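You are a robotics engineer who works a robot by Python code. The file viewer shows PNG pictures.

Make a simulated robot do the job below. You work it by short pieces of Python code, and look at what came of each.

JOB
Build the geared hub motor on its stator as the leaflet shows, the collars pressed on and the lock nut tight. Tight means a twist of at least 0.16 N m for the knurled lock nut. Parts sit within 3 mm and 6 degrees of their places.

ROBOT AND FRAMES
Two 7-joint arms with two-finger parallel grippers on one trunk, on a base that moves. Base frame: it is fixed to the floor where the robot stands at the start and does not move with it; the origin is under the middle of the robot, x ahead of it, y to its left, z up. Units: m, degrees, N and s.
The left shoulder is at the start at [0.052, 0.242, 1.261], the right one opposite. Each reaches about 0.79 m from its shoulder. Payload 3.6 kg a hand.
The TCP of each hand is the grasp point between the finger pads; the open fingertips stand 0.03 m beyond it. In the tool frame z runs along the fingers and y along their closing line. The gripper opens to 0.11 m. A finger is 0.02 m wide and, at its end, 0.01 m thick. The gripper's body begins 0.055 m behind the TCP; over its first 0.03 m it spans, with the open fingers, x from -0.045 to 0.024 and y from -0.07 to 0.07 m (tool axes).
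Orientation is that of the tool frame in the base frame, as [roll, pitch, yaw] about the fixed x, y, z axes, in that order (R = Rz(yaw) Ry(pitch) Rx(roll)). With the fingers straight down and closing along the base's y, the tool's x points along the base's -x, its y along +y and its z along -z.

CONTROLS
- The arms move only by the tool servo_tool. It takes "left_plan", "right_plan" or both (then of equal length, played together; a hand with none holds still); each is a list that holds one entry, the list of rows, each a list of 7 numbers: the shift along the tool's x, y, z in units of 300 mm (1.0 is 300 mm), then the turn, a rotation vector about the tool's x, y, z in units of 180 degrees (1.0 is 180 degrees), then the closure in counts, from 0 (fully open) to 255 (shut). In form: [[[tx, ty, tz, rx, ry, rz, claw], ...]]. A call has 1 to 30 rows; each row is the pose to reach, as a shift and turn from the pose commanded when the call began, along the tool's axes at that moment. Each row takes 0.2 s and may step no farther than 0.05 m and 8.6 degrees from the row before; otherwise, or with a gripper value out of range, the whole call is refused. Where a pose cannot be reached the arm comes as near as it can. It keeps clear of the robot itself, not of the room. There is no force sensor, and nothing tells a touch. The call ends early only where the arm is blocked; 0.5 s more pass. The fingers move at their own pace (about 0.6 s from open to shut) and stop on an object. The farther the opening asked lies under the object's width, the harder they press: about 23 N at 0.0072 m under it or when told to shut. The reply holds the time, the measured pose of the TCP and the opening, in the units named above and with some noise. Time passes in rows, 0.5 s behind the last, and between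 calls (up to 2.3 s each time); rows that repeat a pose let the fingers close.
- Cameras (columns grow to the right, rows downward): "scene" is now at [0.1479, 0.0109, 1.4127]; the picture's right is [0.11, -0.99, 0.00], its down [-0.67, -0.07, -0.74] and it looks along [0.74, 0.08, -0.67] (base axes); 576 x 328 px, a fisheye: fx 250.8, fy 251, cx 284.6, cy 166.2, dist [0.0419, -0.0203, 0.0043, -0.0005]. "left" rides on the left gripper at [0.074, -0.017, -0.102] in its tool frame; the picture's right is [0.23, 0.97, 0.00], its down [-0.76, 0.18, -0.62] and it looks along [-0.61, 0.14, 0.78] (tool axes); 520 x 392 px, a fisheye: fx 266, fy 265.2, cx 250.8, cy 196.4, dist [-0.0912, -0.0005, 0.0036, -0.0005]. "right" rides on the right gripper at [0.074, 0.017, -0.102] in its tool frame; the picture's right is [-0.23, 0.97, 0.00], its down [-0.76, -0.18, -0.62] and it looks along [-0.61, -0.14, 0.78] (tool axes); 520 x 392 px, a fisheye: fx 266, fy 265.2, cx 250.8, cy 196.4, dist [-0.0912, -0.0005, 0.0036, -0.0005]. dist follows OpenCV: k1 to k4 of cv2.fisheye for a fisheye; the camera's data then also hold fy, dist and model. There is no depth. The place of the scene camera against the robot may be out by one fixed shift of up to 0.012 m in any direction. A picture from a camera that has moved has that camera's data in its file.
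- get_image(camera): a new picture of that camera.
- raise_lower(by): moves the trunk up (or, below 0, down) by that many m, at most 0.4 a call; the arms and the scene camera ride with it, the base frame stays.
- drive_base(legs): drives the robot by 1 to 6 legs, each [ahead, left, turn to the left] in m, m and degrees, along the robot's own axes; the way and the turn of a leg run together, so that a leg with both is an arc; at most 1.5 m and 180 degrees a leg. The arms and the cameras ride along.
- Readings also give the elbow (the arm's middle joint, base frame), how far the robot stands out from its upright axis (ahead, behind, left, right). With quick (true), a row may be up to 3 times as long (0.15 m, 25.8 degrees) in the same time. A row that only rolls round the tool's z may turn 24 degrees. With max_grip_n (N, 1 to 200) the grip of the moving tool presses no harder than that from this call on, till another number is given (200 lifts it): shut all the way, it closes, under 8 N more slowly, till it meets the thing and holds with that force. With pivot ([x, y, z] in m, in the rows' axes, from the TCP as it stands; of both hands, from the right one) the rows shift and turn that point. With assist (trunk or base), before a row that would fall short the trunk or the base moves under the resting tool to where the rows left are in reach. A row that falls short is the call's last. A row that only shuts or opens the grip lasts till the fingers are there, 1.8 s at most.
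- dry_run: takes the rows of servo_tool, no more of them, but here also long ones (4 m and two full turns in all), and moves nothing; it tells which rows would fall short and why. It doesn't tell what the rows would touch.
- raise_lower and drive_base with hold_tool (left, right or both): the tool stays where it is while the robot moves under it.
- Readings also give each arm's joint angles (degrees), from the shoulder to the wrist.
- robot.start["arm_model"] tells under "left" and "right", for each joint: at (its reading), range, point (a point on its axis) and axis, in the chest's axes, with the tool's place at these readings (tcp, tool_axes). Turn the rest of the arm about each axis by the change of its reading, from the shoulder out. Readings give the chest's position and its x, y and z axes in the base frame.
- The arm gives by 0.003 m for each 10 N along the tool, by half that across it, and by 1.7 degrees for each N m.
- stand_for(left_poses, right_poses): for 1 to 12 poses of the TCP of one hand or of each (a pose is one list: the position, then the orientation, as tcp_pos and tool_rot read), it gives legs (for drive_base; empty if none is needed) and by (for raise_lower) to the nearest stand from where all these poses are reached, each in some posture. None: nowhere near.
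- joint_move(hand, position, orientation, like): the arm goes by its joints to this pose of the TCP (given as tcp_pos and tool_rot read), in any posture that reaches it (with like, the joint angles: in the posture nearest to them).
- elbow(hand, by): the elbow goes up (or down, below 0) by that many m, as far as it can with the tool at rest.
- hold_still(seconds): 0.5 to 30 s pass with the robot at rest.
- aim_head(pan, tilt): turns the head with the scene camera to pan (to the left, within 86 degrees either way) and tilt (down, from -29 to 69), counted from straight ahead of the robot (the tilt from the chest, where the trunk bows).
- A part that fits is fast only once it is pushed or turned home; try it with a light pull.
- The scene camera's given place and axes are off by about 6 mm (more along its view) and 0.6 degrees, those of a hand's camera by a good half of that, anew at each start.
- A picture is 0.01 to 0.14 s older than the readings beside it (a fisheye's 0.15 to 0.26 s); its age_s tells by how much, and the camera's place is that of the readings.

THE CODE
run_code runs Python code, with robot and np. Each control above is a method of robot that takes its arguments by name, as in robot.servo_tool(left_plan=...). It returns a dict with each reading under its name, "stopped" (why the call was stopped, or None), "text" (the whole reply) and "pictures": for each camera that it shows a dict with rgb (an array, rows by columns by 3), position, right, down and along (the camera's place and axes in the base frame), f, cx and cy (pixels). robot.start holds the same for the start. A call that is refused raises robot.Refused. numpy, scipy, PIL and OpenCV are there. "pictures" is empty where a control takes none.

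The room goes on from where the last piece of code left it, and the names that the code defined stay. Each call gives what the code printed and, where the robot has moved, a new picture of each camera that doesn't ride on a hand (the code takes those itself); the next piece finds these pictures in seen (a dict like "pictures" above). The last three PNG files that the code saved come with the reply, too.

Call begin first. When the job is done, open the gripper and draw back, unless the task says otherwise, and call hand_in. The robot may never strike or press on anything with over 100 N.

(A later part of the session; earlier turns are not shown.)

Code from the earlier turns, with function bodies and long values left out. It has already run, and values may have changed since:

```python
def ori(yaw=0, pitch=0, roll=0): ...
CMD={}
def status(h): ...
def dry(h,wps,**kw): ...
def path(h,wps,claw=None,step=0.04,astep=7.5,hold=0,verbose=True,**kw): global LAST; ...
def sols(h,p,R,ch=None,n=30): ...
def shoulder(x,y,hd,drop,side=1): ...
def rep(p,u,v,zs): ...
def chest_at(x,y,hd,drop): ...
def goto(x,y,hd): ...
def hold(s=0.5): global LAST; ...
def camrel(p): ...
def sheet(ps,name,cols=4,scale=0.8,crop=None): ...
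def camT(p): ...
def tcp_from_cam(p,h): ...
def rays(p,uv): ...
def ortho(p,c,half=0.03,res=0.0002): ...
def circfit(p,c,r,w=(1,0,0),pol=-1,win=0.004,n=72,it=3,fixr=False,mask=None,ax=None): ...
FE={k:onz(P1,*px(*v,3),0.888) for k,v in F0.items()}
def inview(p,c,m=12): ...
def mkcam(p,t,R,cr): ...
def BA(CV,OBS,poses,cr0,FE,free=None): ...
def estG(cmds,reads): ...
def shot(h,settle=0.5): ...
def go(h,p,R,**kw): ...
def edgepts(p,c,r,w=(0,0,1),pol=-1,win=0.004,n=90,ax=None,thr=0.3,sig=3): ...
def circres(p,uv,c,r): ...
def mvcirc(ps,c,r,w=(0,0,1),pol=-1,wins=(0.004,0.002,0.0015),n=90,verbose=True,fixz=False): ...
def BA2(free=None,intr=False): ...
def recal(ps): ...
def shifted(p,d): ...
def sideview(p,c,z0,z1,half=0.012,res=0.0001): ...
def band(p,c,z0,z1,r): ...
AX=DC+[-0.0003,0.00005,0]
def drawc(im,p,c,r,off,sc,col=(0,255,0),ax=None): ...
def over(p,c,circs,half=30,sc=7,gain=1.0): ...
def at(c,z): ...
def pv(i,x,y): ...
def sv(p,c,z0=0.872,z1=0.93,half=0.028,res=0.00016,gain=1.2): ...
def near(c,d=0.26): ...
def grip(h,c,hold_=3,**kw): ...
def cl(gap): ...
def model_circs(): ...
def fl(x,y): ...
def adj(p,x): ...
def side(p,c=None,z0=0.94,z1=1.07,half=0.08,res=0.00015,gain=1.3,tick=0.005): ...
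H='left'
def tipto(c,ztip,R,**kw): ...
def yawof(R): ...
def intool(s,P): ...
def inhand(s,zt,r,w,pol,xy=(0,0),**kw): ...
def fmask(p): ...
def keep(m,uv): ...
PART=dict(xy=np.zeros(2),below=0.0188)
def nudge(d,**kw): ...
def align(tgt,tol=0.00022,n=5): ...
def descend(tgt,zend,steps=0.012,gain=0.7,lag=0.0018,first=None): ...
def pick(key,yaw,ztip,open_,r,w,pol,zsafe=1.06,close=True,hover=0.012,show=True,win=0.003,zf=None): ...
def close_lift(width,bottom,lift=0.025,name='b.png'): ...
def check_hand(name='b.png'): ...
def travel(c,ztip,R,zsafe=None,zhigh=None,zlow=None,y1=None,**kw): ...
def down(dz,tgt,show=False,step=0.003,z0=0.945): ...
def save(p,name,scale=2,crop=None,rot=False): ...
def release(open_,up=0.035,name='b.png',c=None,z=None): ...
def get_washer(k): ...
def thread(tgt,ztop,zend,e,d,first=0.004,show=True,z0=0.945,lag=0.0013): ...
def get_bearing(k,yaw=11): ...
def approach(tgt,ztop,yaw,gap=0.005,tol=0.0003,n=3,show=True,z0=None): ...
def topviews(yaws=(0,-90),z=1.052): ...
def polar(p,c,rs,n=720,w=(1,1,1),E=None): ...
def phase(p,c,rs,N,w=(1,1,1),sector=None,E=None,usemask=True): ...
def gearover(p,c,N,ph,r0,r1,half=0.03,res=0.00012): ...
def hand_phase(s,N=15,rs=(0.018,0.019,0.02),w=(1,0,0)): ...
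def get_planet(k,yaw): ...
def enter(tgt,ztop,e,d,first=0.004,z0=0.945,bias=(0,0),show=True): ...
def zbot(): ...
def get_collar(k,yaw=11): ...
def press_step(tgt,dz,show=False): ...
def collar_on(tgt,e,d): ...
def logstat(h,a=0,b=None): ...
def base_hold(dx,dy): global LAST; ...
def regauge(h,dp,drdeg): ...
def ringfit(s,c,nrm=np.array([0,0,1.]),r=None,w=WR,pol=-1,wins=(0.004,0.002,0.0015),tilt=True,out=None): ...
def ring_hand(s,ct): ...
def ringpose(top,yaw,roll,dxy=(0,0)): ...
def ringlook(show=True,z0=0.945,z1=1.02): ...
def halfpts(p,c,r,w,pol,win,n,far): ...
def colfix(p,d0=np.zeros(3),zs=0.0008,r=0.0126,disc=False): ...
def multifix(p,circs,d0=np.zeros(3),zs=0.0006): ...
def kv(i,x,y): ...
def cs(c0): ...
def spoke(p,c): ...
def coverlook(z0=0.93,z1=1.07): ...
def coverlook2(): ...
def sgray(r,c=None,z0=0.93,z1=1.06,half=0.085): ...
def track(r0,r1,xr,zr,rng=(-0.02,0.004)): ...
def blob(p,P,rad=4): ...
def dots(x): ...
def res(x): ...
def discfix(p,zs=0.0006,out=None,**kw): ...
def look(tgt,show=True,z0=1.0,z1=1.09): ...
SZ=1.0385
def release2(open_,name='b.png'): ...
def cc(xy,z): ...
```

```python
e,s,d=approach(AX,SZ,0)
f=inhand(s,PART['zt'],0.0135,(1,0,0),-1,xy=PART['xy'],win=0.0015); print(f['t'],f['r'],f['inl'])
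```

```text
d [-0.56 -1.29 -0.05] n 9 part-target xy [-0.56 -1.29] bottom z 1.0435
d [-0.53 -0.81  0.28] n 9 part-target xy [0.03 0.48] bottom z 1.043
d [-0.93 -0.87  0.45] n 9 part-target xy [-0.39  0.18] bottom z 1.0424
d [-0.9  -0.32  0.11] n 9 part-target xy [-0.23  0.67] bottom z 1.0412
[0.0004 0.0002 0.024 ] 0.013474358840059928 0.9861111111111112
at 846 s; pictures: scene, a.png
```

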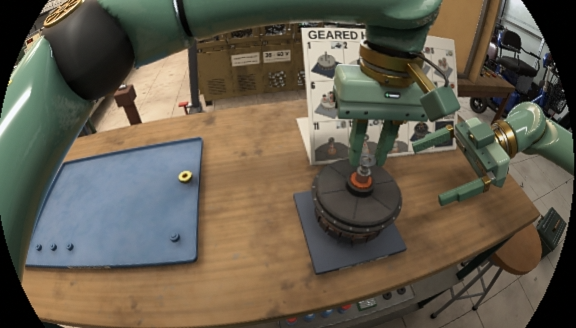

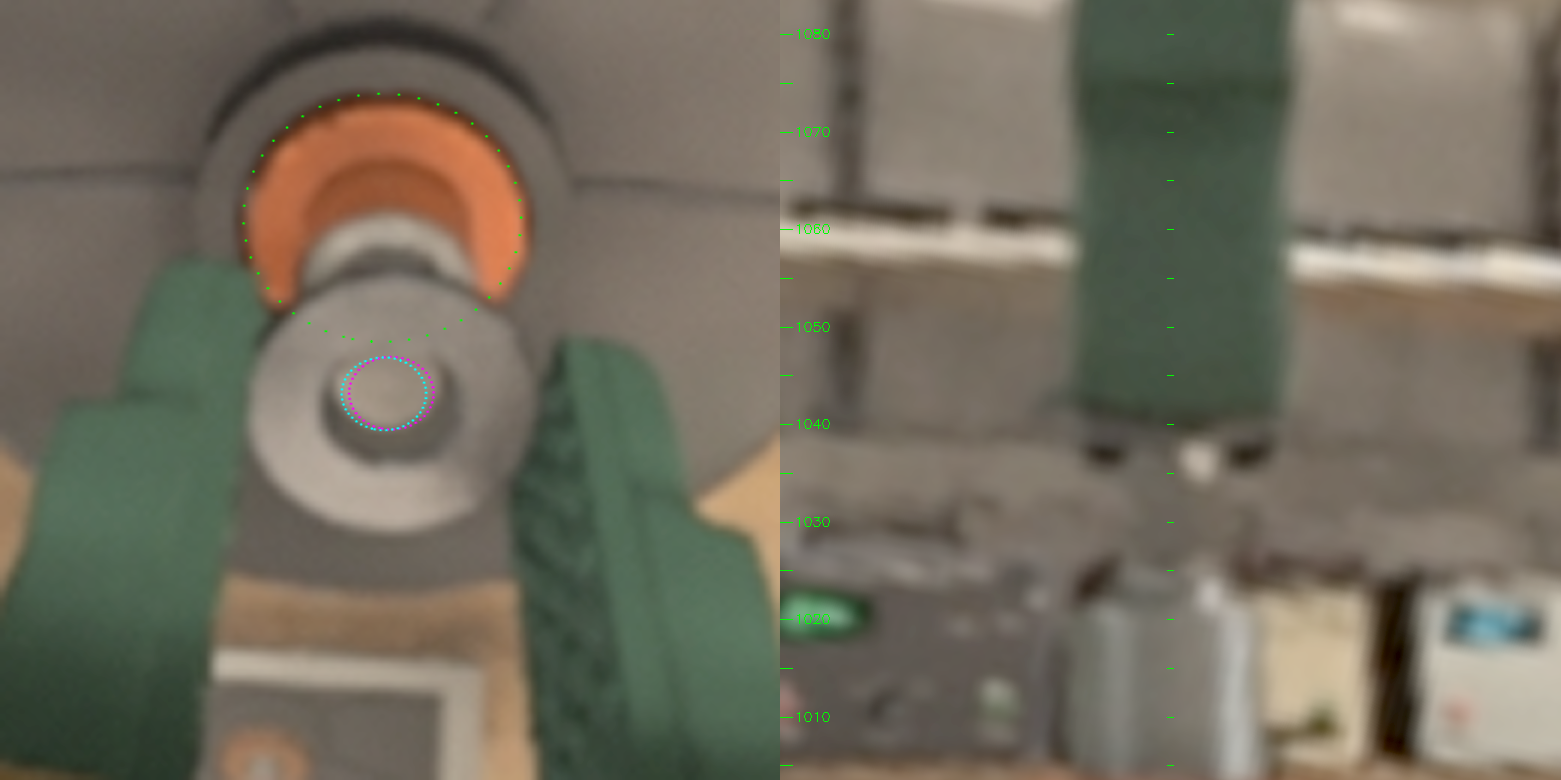

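```python
PART['w']=(1,0,0); PART['xy']=f['t'][:2]
e,s,d,lag,sh=enter(AX,SZ,e,d,0.005,z0=1.0,show=True)
print(e,d,lag,sh,zbot())
```

```text
d [-0.82 -0.65 -0.31] n 9 part-target xy [0.05 0.21] bottom z 1.0389
d [-0.31 -0.8  -0.14] n 9 part-target xy [ 0.53 -0.06] bottom z 1.034
lag 0.17 in-hand shift [-0.06  0.03] 0.94
[ 0.0005 -0.0001  0.0802] [-0.0003 -0.0008 -0.0001] 0.00016715532300193213 6.347231223864288e-05 1.034187548333569
at 849 s; pictures: scene, a.png
```

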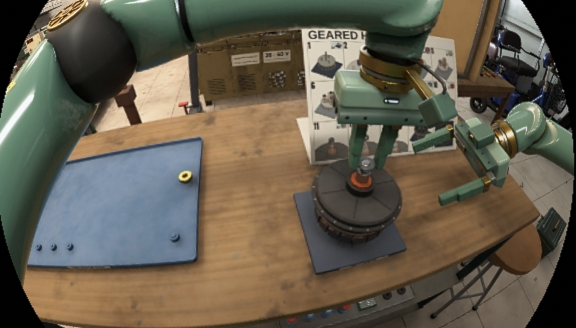

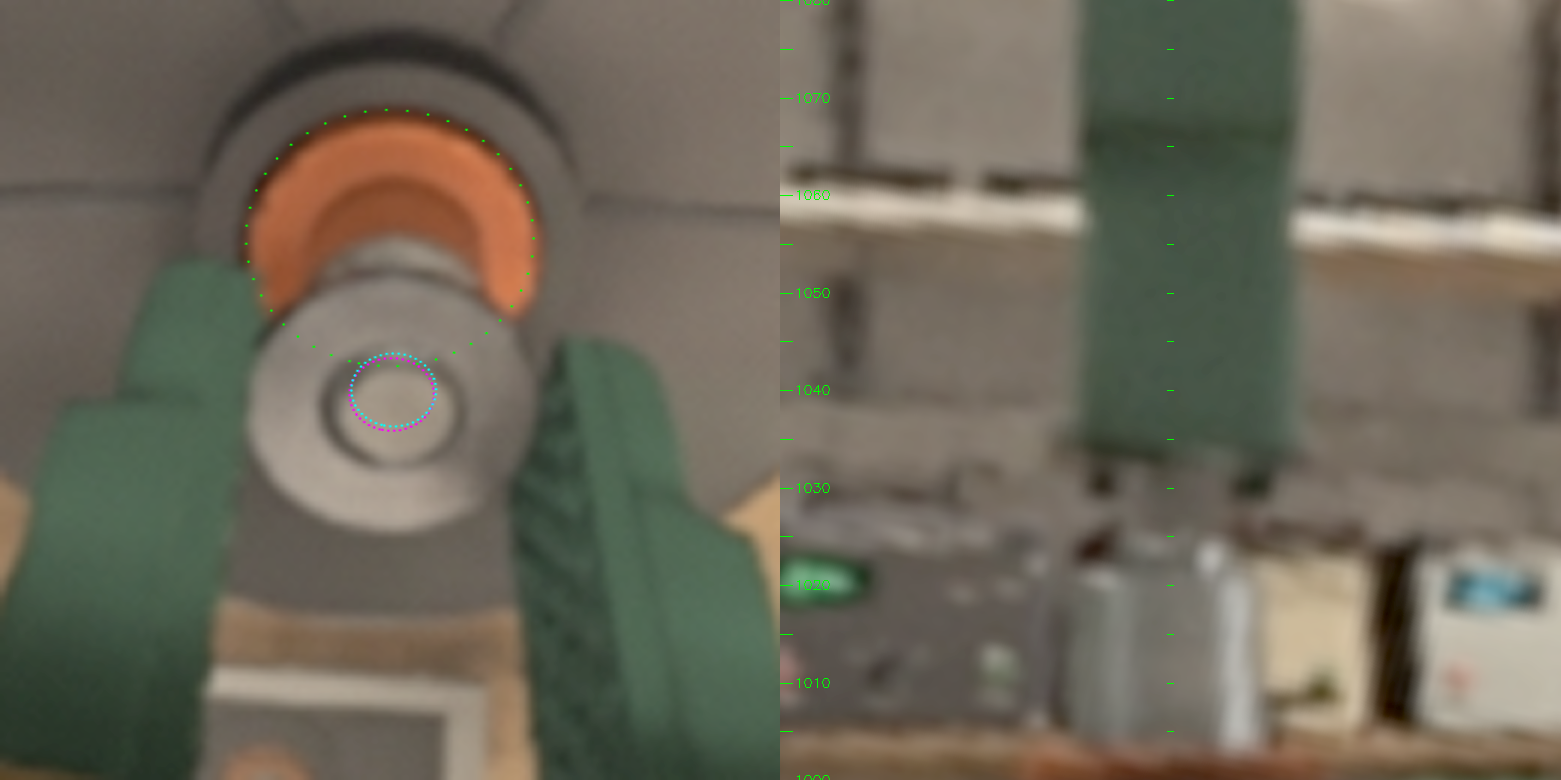

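```python
nudge([-0.0003,0,1.0255-zbot()],step=0.002)
e,s,d=look(at(AX,0),False)
nudge([-e[0]*0.5,-e[1]*0.5,1.0218-zbot()],step=0.001)
e,s,d=look(at(AX,0),True,0.985,1.055)
f=inhand(s,PART['zt'],0.0135,(1,0,0),-1,xy=PART['xy'],win=0.0015); print(f['t'],f['r'],f['inl'],zbot())
```

```text
d [-0.89 -0.44  0.1 ] n 9 part-target xy [-0.35  0.3 ] bottom z 1.0256
d [-0.43 -0.7   0.18] n 9 part-target xy [ 0.29 -0.11] bottom z 1.022
[0.0003 0.0003 0.024 ] 0.013489627850647497 0.9166666666666666 1.0218000000000003
at 852 s; pictures: scene, a.png
```

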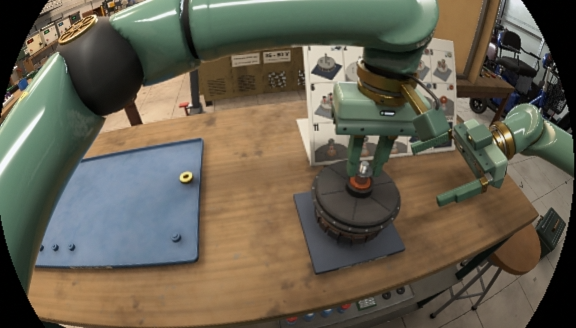

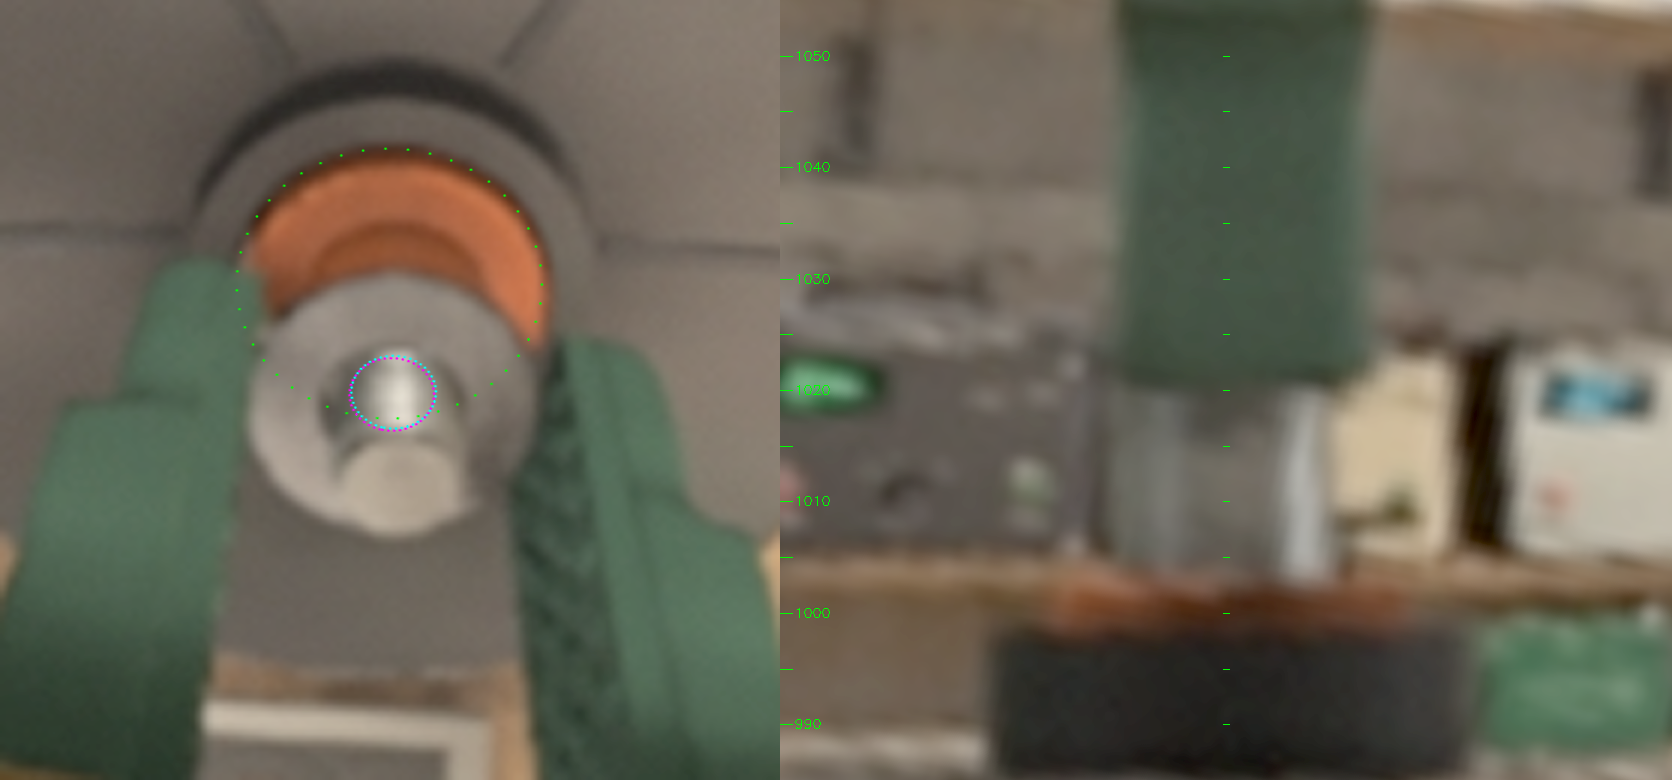

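```python
nudge([0,0,-0.0012],step=0.001)
e,s,d=look(at(AX,0),False)
sf=release2(0.040)
```

```text
d [-0.57 -0.82  1.06] n 9 part-target xy [ 0.15 -0.23] bottom z 1.0217
at 856 s; pictures: scene, b.png
```

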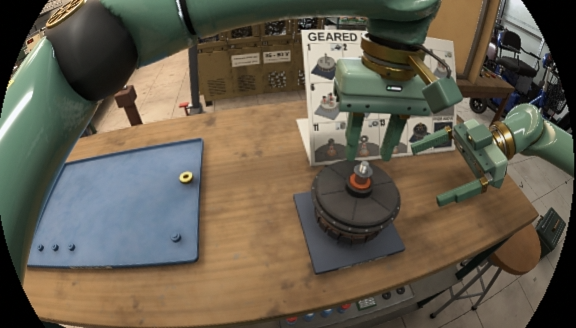

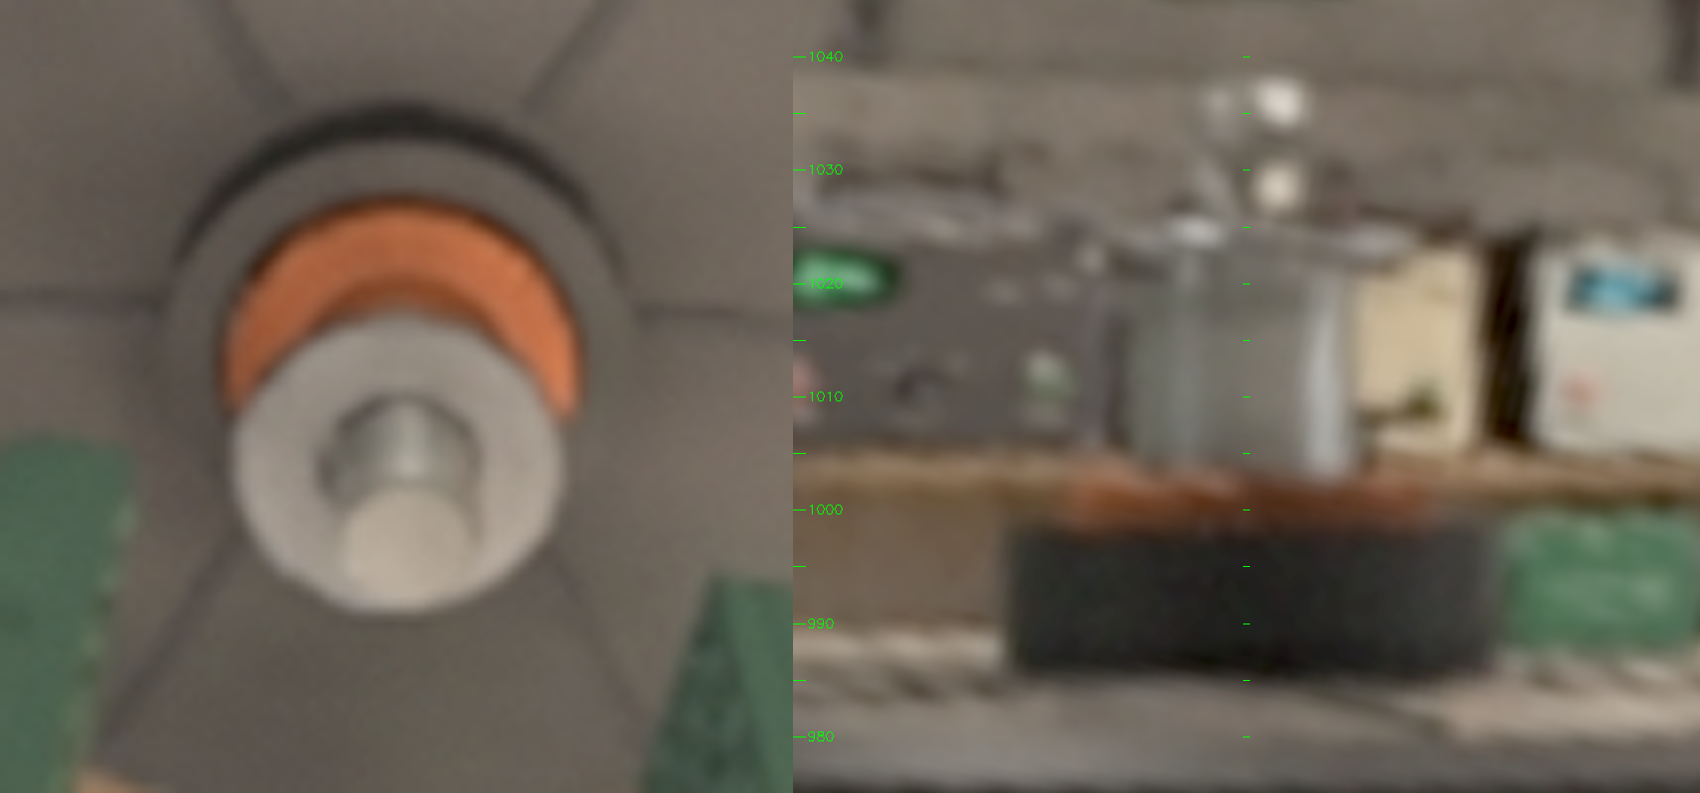

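```python
s=pick('nut',0,0.8875,0.044,0.015,(1,0,0),-1)
```

```text
see [ 0.55  1.47 42.  ] 14.73 0.79
see [-0.64  0.66 33.  ] 14.84 0.85
see [ 4.53 -1.18 19.72] 13.86 0.96 gap 0.0433
at 863 s; pictures: scene, a.png
```

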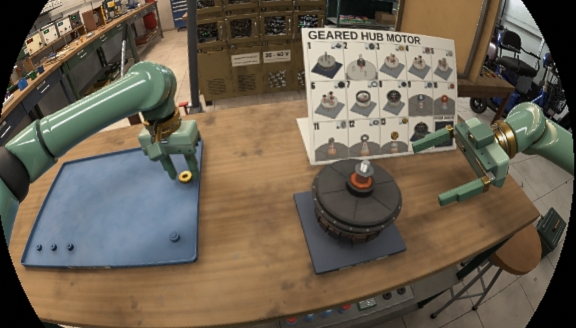

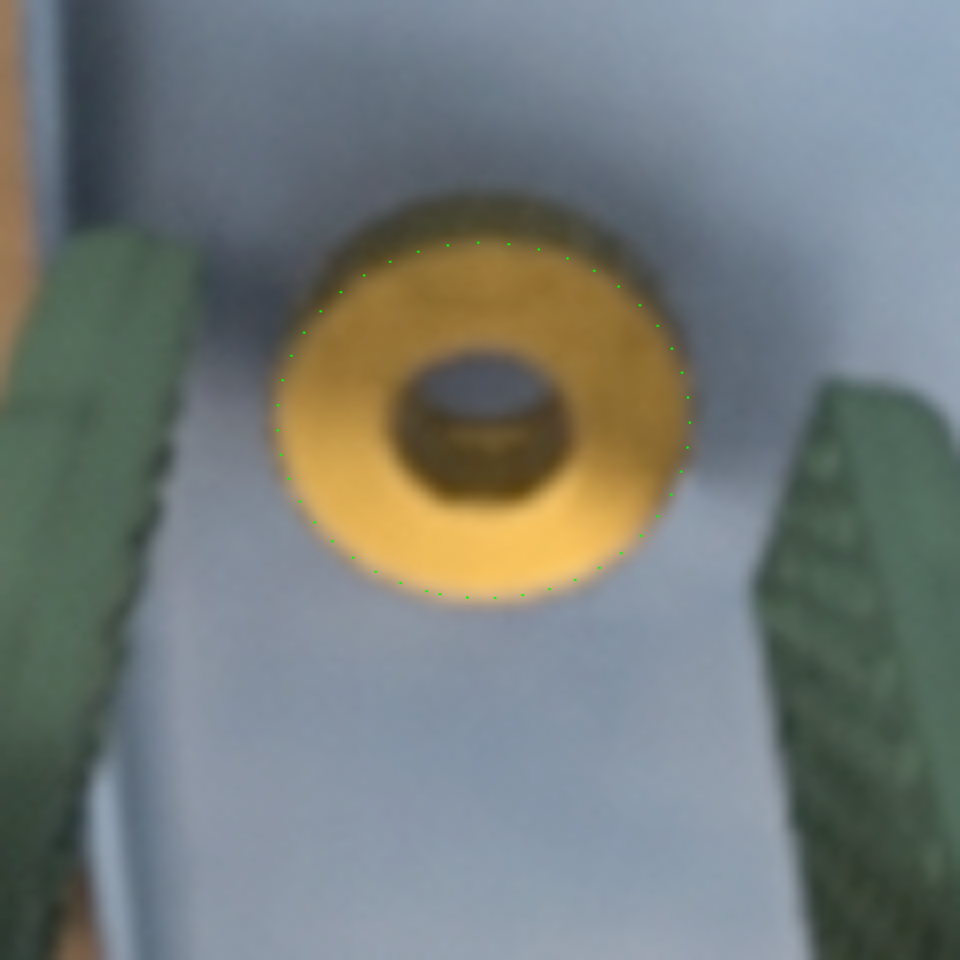

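```python
print(status(H), CMD[H][0])
nudge([0,0,0.025],step=0.008)
print(status(H))
s=shot(H); f=circfit(s,FE['nut'],0.015,(1,0,0),-1,win=0.004); print(f['c'],FE['nut'],f['r'],f['inl'])
save(over(s,FE['nut'],[(f['c'],f['r'])],110,4,1.3),'a.png',1)
```

```text
left pos [0.7901 0.1782 0.9262] err(mm) [ 2.8 -1.1  8.7] roterr [-0.7 -0.5  0.1] gap 0.043 J [96.3, 41.6, -85.5, 92.6, 121.8, -110.0, 86.4] t 863.4 [0.7873 0.1793 0.9175]
left pos [0.7867 0.1781 0.9429] err(mm) [-0.6 -1.2  0.4] roterr [ 0.1 -0.  -0.1] gap 0.0437 J [99.2, 41.3, -86.4, 92.9, 125.4, -112.7, 88.2] t 864.6
[0.7895 0.1789 0.8978] [0.7917 0.1783 0.8978] 0.014661828067063794 0.8472222222222222
at 865 s; pictures: scene, a.png
```

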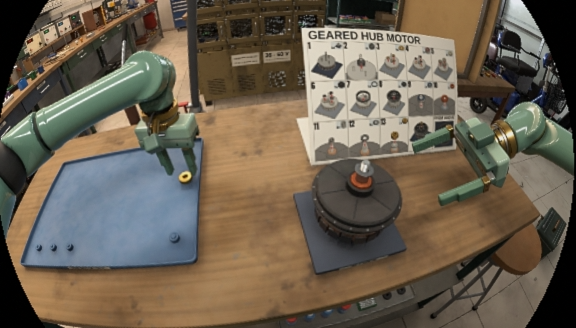

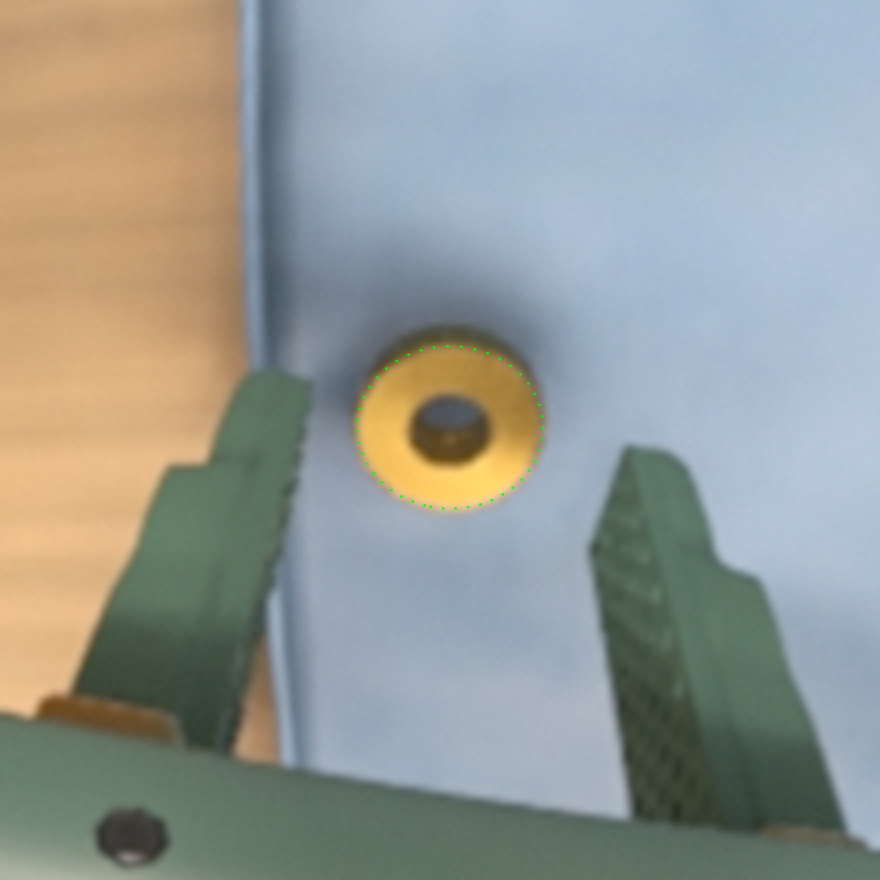

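```python
FE['nut']=np.array([0.7905,0.1789,0.8978])
s=pick('nut',-79,0.8875,0.044,0.0148,(1,0,0),-1)
print(status(H))
```

```text
see [ 0.53  0.67 42.  ] 14.83 0.9
see [ 0.24 -1.   33.  ] 14.87 0.89
see [-0.4   0.03 19.7 ] 14.93 0.89 gap 0.0437
left pos [0.7906 0.1779 0.9163] err(mm) [ 0.6 -1.7 -1.2] roterr [ 0.1  0.  -0.1] gap 0.0437 J [82.3, 38.3, -66.9, 91.7, 119.8, -126.3, 14.4] t 871.6
at 872 s; pictures: scene, a.png
```

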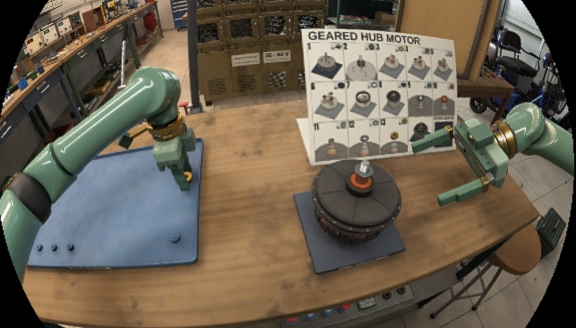

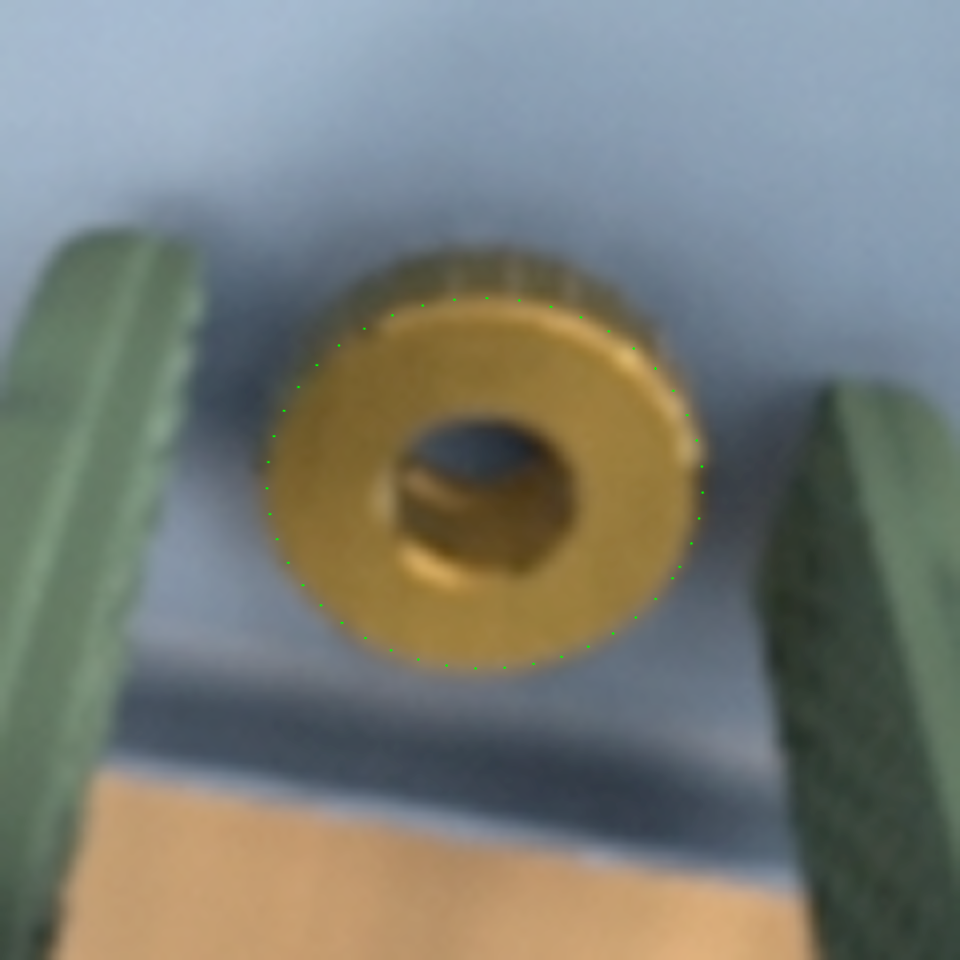

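```python
s,f=close_lift(0.030,0.8845)
print(status(H))
print(status('right'))
```

```text
gap 0.0291
in hand [-0.25  0.03 19.7 ] 15.2 0.57 gap 0.0291 below 0.003
left pos [0.7897 0.178  0.9422] err(mm) [-0.3 -1.6 -0.3] roterr [ 0.1  0.  -0.1] gap 0.0291 J [86.3, 38.8, -68.2, 92.0, 124.5, -128.5, 16.6] t 875.7
right pos [ 0.6967 -0.2977  1.0158] err(mm) [1.7 2.3 0.8] roterr [-0.  -0.   0.1] gap 0.1101 J [119.2, 75.6, -116.1, 105.9, -44.6, 70.5, 75.7] t 875.7
at 876 s; pictures: scene, b.png
```

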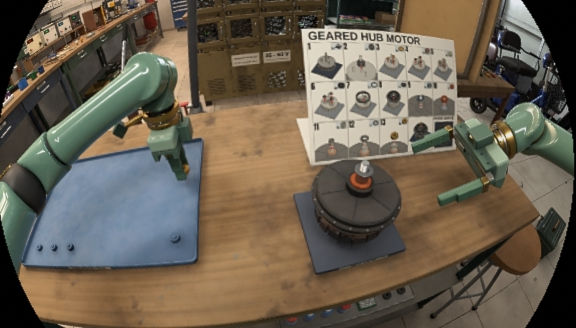

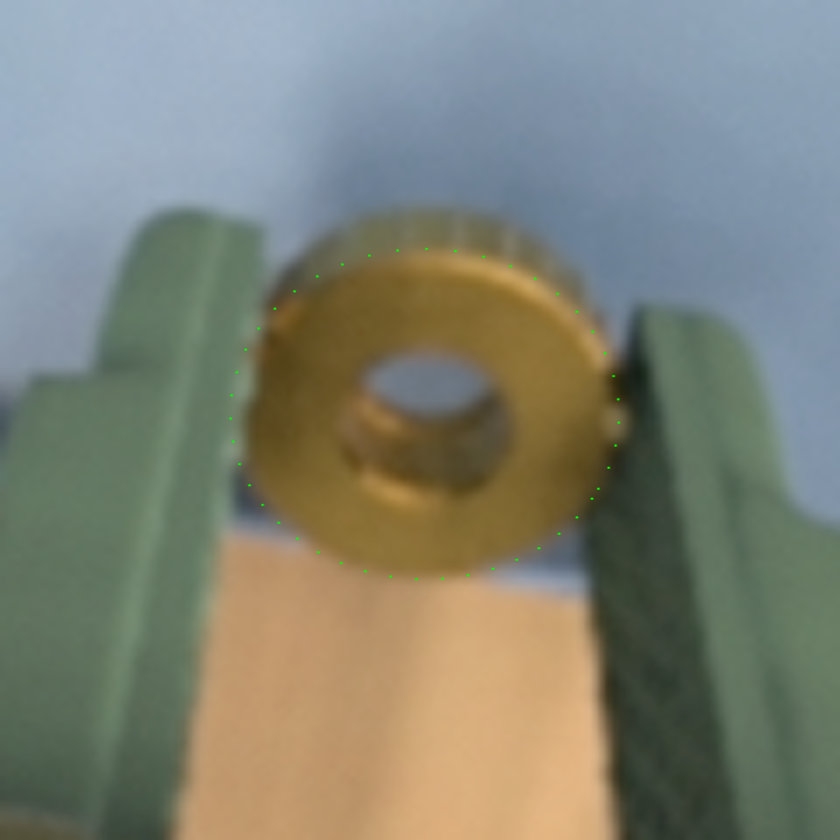

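```python
PART['xy']=np.array([-0.0002,0.00025]); PART['w']=(1,0,-1)
e,s,d=approach(AX,SZ,40)
f=inhand(s,PART['zt'],0.0148,(1,0,-1),-1,xy=PART['xy'],win=0.0015); print(f['t'],f['r'],f['inl']); print(status(H))
```

```text
d [ 0.21 -1.18  0.02] n 10 part-target xy [ 0.21 -1.18] bottom z 1.0435
d [-0.18 -1.25 -0.06] n 10 part-target xy [-0.39 -0.07] bottom z 1.0426
d [ 0.13 -1.6  -0.04] n 10 part-target xy [ 0.12 -0.38] bottom z 1.0419
d [-0.04 -1.   -0.05] n 9 part-target xy [-0.09  0.35] bottom z 1.0411
[-0.001   0.0004  0.0197] 0.014855623716191983 0.7222222222222222
left pos [ 0.6826 -0.1541  1.0739] err(mm) [ 0.4 -1.  -0.2] roterr [-0.2 -0.1  0. ] gap 0.0291 J [130.9, -9.1, -102.0, 73.9, 154.0, -100.4, 148.8] t 884.3
at 884 s; pictures: scene, a.png
```

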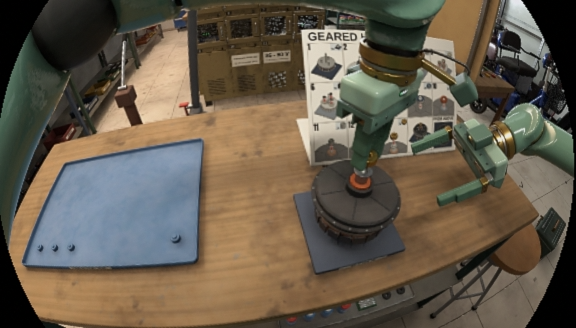

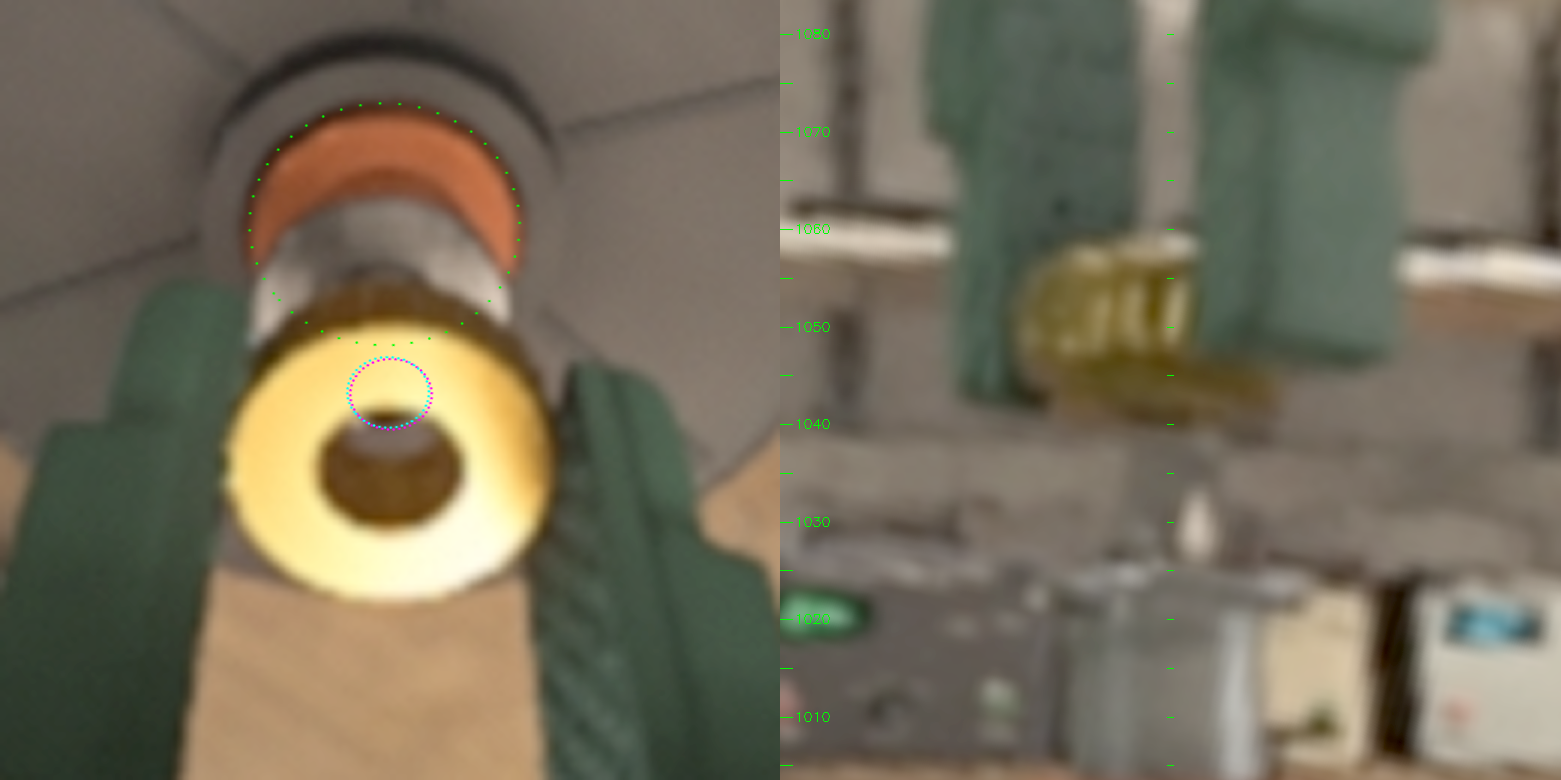

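```python
for w in [(1,0,0),(1,1,1),(0,1,0)]:
    f=inhand(s,PART['zt'],0.0065,w,+1,xy=PART['xy'],win=0.002); print(w,(f['t']*1000).round(2),round(f['r']*1000,2),f['inl'])
t,R=s['cmd']
def cc(xy,z): return t+R.apply([xy[0],xy[1],z])
xy=(-0.0003,0.0003)
save(over(s,cc(xy,0.0197),[(cc(xy,0.0197),0.0065),(cc(xy,0.0197),0.0148),(cc(xy,0.033),0.015),(cc(xy,0.033),0.0063)],40,12,1.3),'a.png',1)
```

```text
(1, 0, 0) [-0.87  0.38 19.7 ] 6.64 1.0
(1, 1, 1) [-0.87  0.38 19.7 ] 6.67 1.0
(0, 1, 0) [-0.87  0.37 19.7 ] 6.66 1.0
at 884 s; pictures: a.png
```

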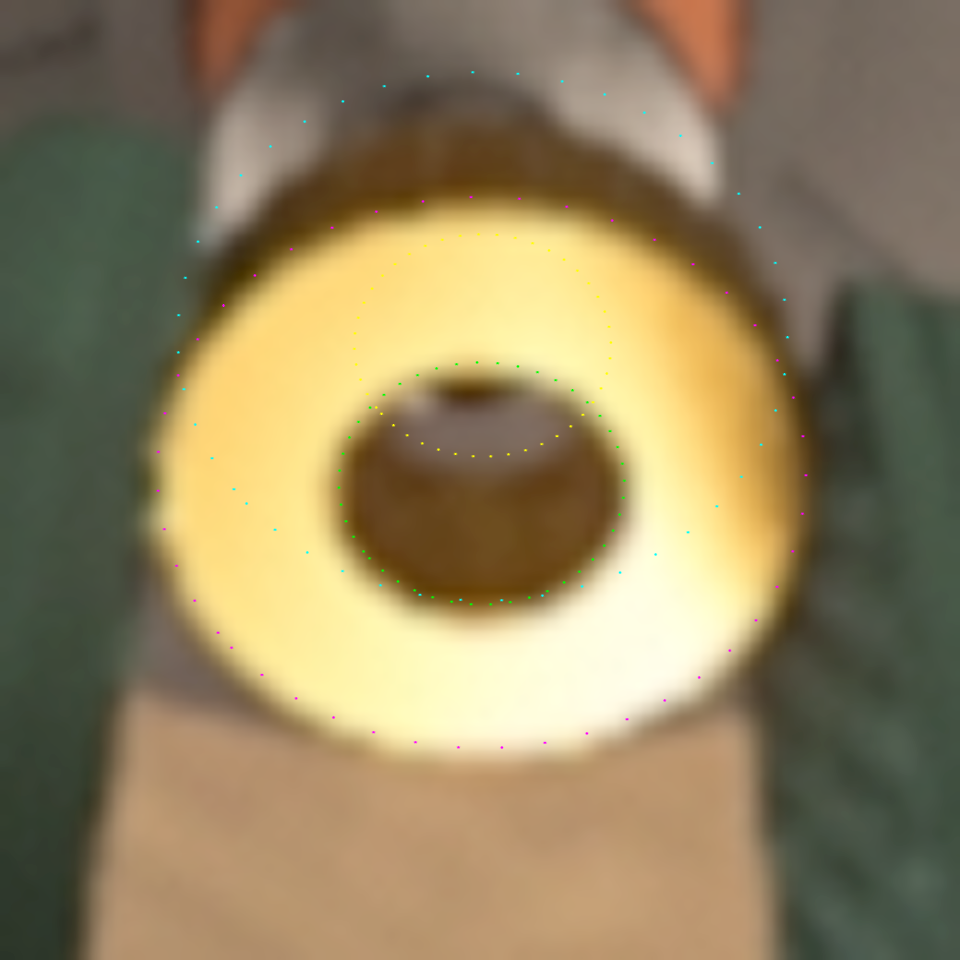

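```python
PART.update(xy=np.array([-0.0007,0.00035]),r=0.0066,w=(1,0,0),pol=+1)
e,s,d=look(AX,False)
e,s,d,lag,sh=enter(AX,SZ,e,d,0.003,z0=1.0,show=True)
print(e,d,lag,sh,zbot())
```

```text
d [-0.17 -0.98 -0.14] n 10 part-target xy [0.09 0.76] bottom z 1.041
d [ 0.13 -1.25 -0.45] n 8 part-target xy [0.35 0.11] bottom z 1.039
d [-0.1  -0.86 -0.87] n 9 part-target xy [-0.09  0.44] bottom z 1.0356
lag -0.42 in-hand shift [-0.23  0.05] 1.0
[-0.0001  0.0004  0.0817] [-0.0001 -0.0009 -0.0009] -0.00042044624225986337 0.0002324288292989475 1.0364400771502469
at 887 s; pictures: scene, a.png
```

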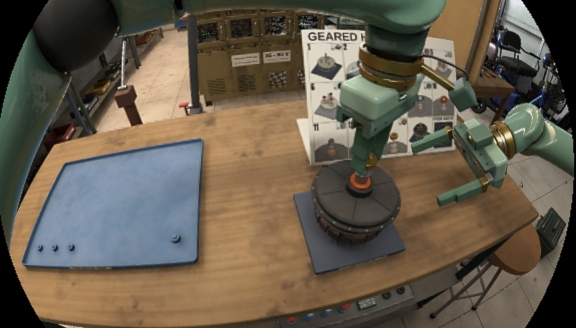

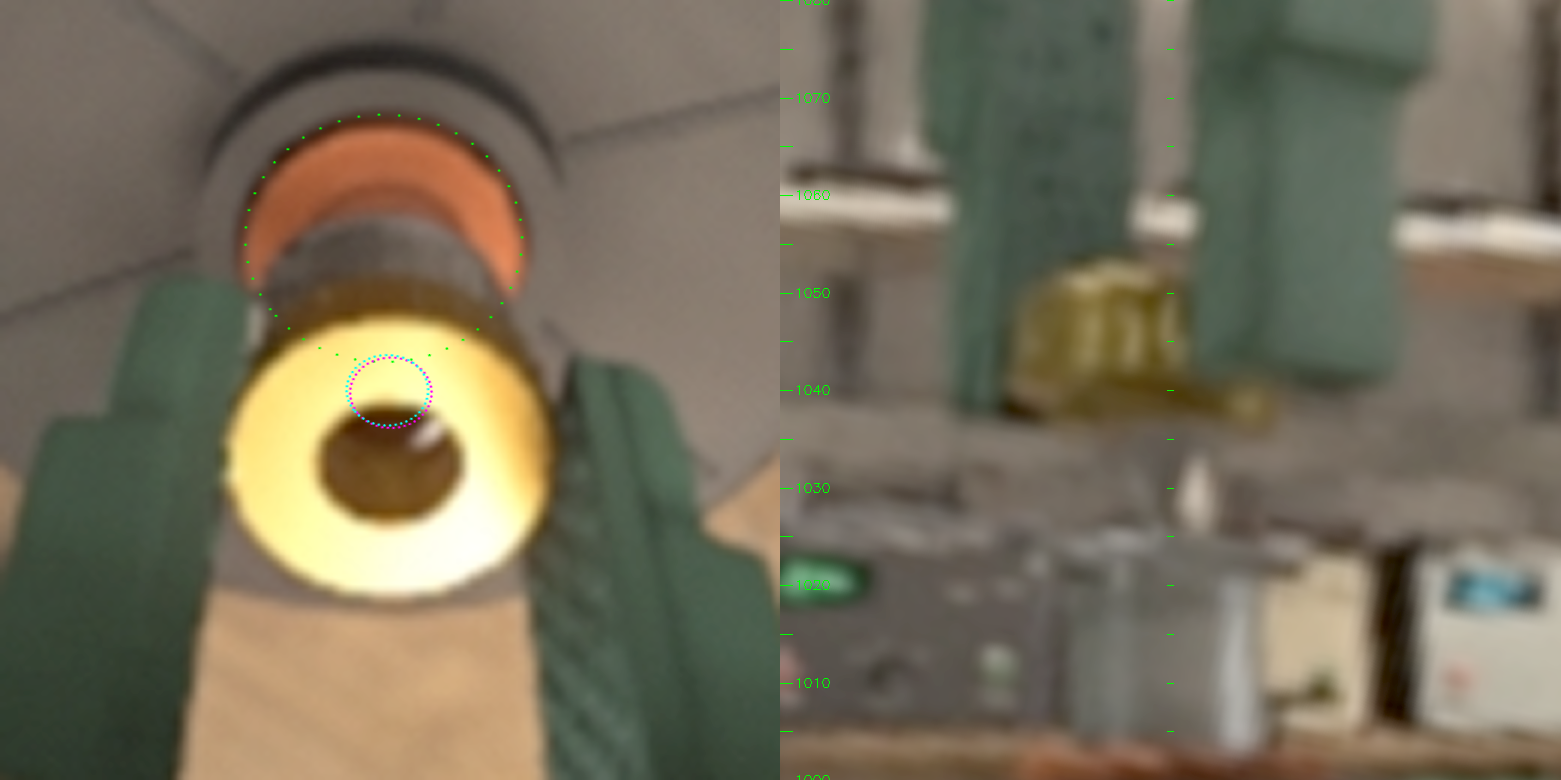

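```python
for k in range(8):
    nudge([0,0,-0.0015],step=0.001)
    e,s,d=look(at(AX,0),False)
    print('   cmd bottom',round(zbot(),4))
    if d[2]>0.0007: break
e,s,d=look(at(AX,0),True,0.995,1.065)
f=inhand(s,PART['zt'],0.0066,(1,0,0),+1,xy=PART['xy'],win=0.002); print((f['t']*1000).round(2),f['r'],f['inl'])
```

```text
d [-0.05 -1.18 -0.57] n 9 part-target xy [-0.04  0.12] bottom z 1.0344
   cmd bottom 1.0349
d [ 0.29 -0.79 -0.47] n 10 part-target xy [0.3  0.51] bottom z 1.033
   cmd bottom 1.0334
d [ 0.64 -1.05  0.19] n 10 part-target xy [0.65 0.24] bottom z 1.0321
   cmd bottom 1.0319
d [ 0.65 -1.07  1.7 ] n 10 part-target xy [0.66 0.23] bottom z 1.0321
   cmd bottom 1.0304
d [ 0.65 -1.06  1.7 ] n 10 part-target xy [0.66 0.23] bottom z 1.0321
[-0.67  0.32 19.7 ] 0.00667673060804959 0.75
at 893 s; pictures: scene, a.png
```

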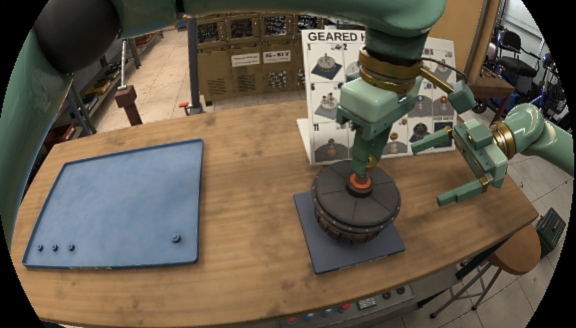

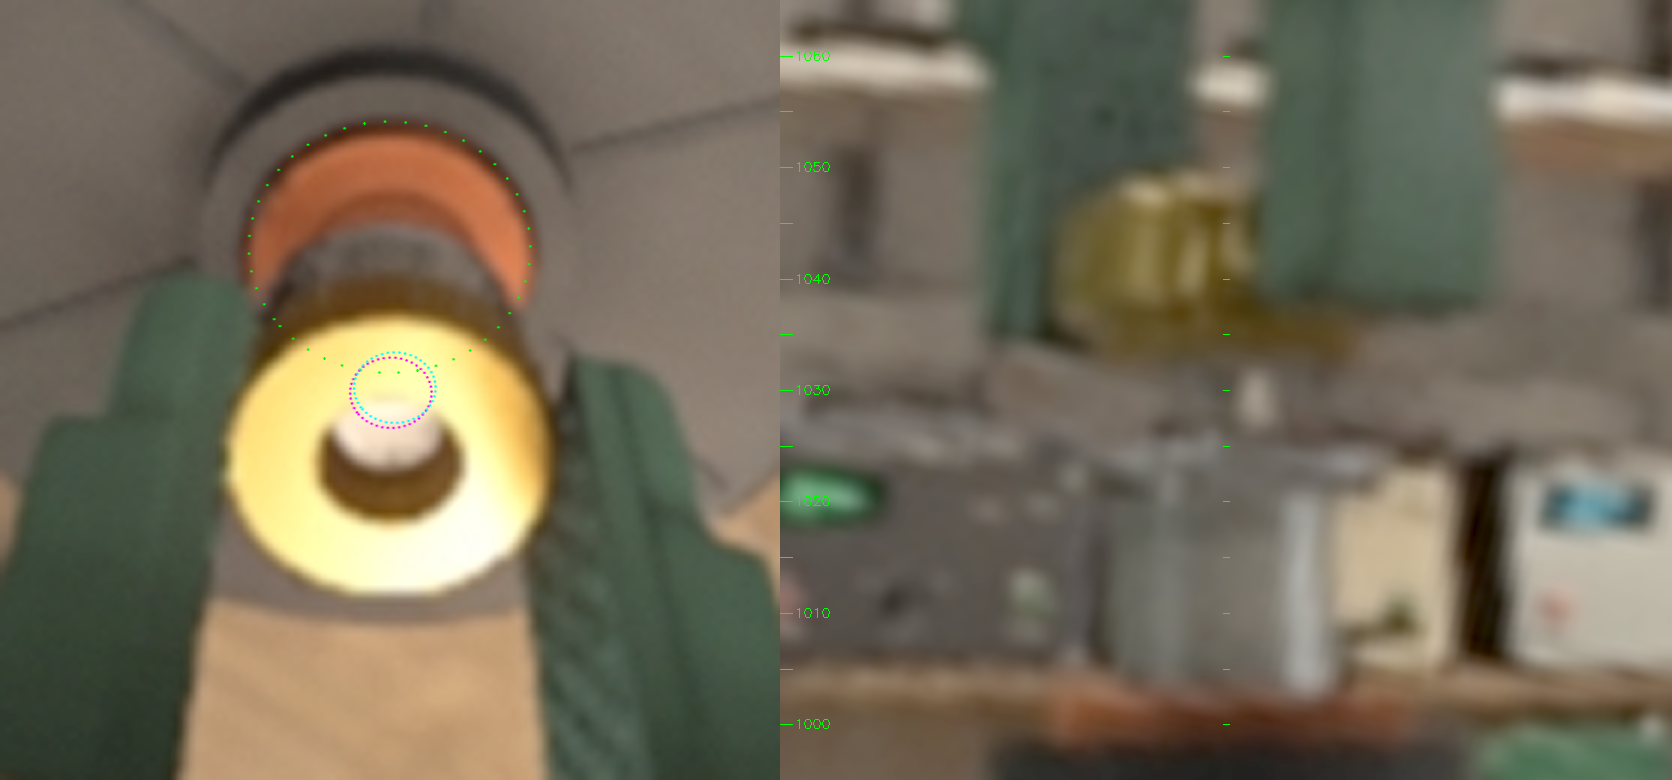

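```python
YAW=40.
NC=(CMD[H][0]+CMD[H][1].apply([*PART['xy'],0]))[:2]; print('cmd centre - AX',(NC-AX[:2])*1000)
NC=NC+np.array([0.0003,-0.0001])
def turnwps(y1,dz=0,astep=7.5):
    n=max(1,int(np.ceil(abs(y1-YAW)/astep-1e-6))); z0=CMD[H][0][2]; w=[]
    for i in range(1,n+1):
        R=ori(YAW+(y1-YAW)*i/n); w.append((np.r_[NC,z0+dz*i/n]-R.apply([*PART['xy'],0]),R))
    return w
def turn(y1,dz=0,astep=7.5):
    global YAW
    ok=path(H,turnwps(y1,dz,astep),astep=8.0,verbose=False)
    if ok: YAW=y1
    return ok
w=turnwps(-275,0,15); print(dry(H,w)[:400])
for y in (-5,-50):
    ok=turn(y,-0.0001); e,s,d=look(at(AX,0),y==-50,0.995,1.065); print(ok,status(H))
```

```text
cmd centre - AX [0.0083 1.2941]
left hand would fall short: row 13, 14, 15, 16, 17, 18, 19, 20, 21 (row 13: joint 5, 7 at its end (1 is at the shoulder); short by 0.002 m and 128.0 degrees; another posture of the arm reaches the last pose; with assist the robot looks for a place from which the rows are in reach)
d [ 0.34 -1.15  1.48] n 9 part-target xy [0.65 0.04] bottom z 1.0318
True left pos [ 0.6824 -0.1538  1.065 ] err(mm) [ 0.5 -0.5  1.7] roterr [-0.2 -0.2 -0. ] gap 0.0291 J [122.1, -8.1, -92.5, 74.6, 146.6, -109.7, 112.6] t 894.6
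d [ 0.36 -0.93  1.38] n 9 part-target xy [0.67 0.27] bottom z 1.0316
True left pos [ 0.6825 -0.1537  1.0647] err(mm) [ 0.6 -1.   1.5] roterr [-0.1 -0.2  0. ] gap 0.0291 J [113.7, -8.5, -82.3, 74.5, 142.6, -122.3, 76.8] t 896.6
at 897 s; pictures: scene, a.png
```

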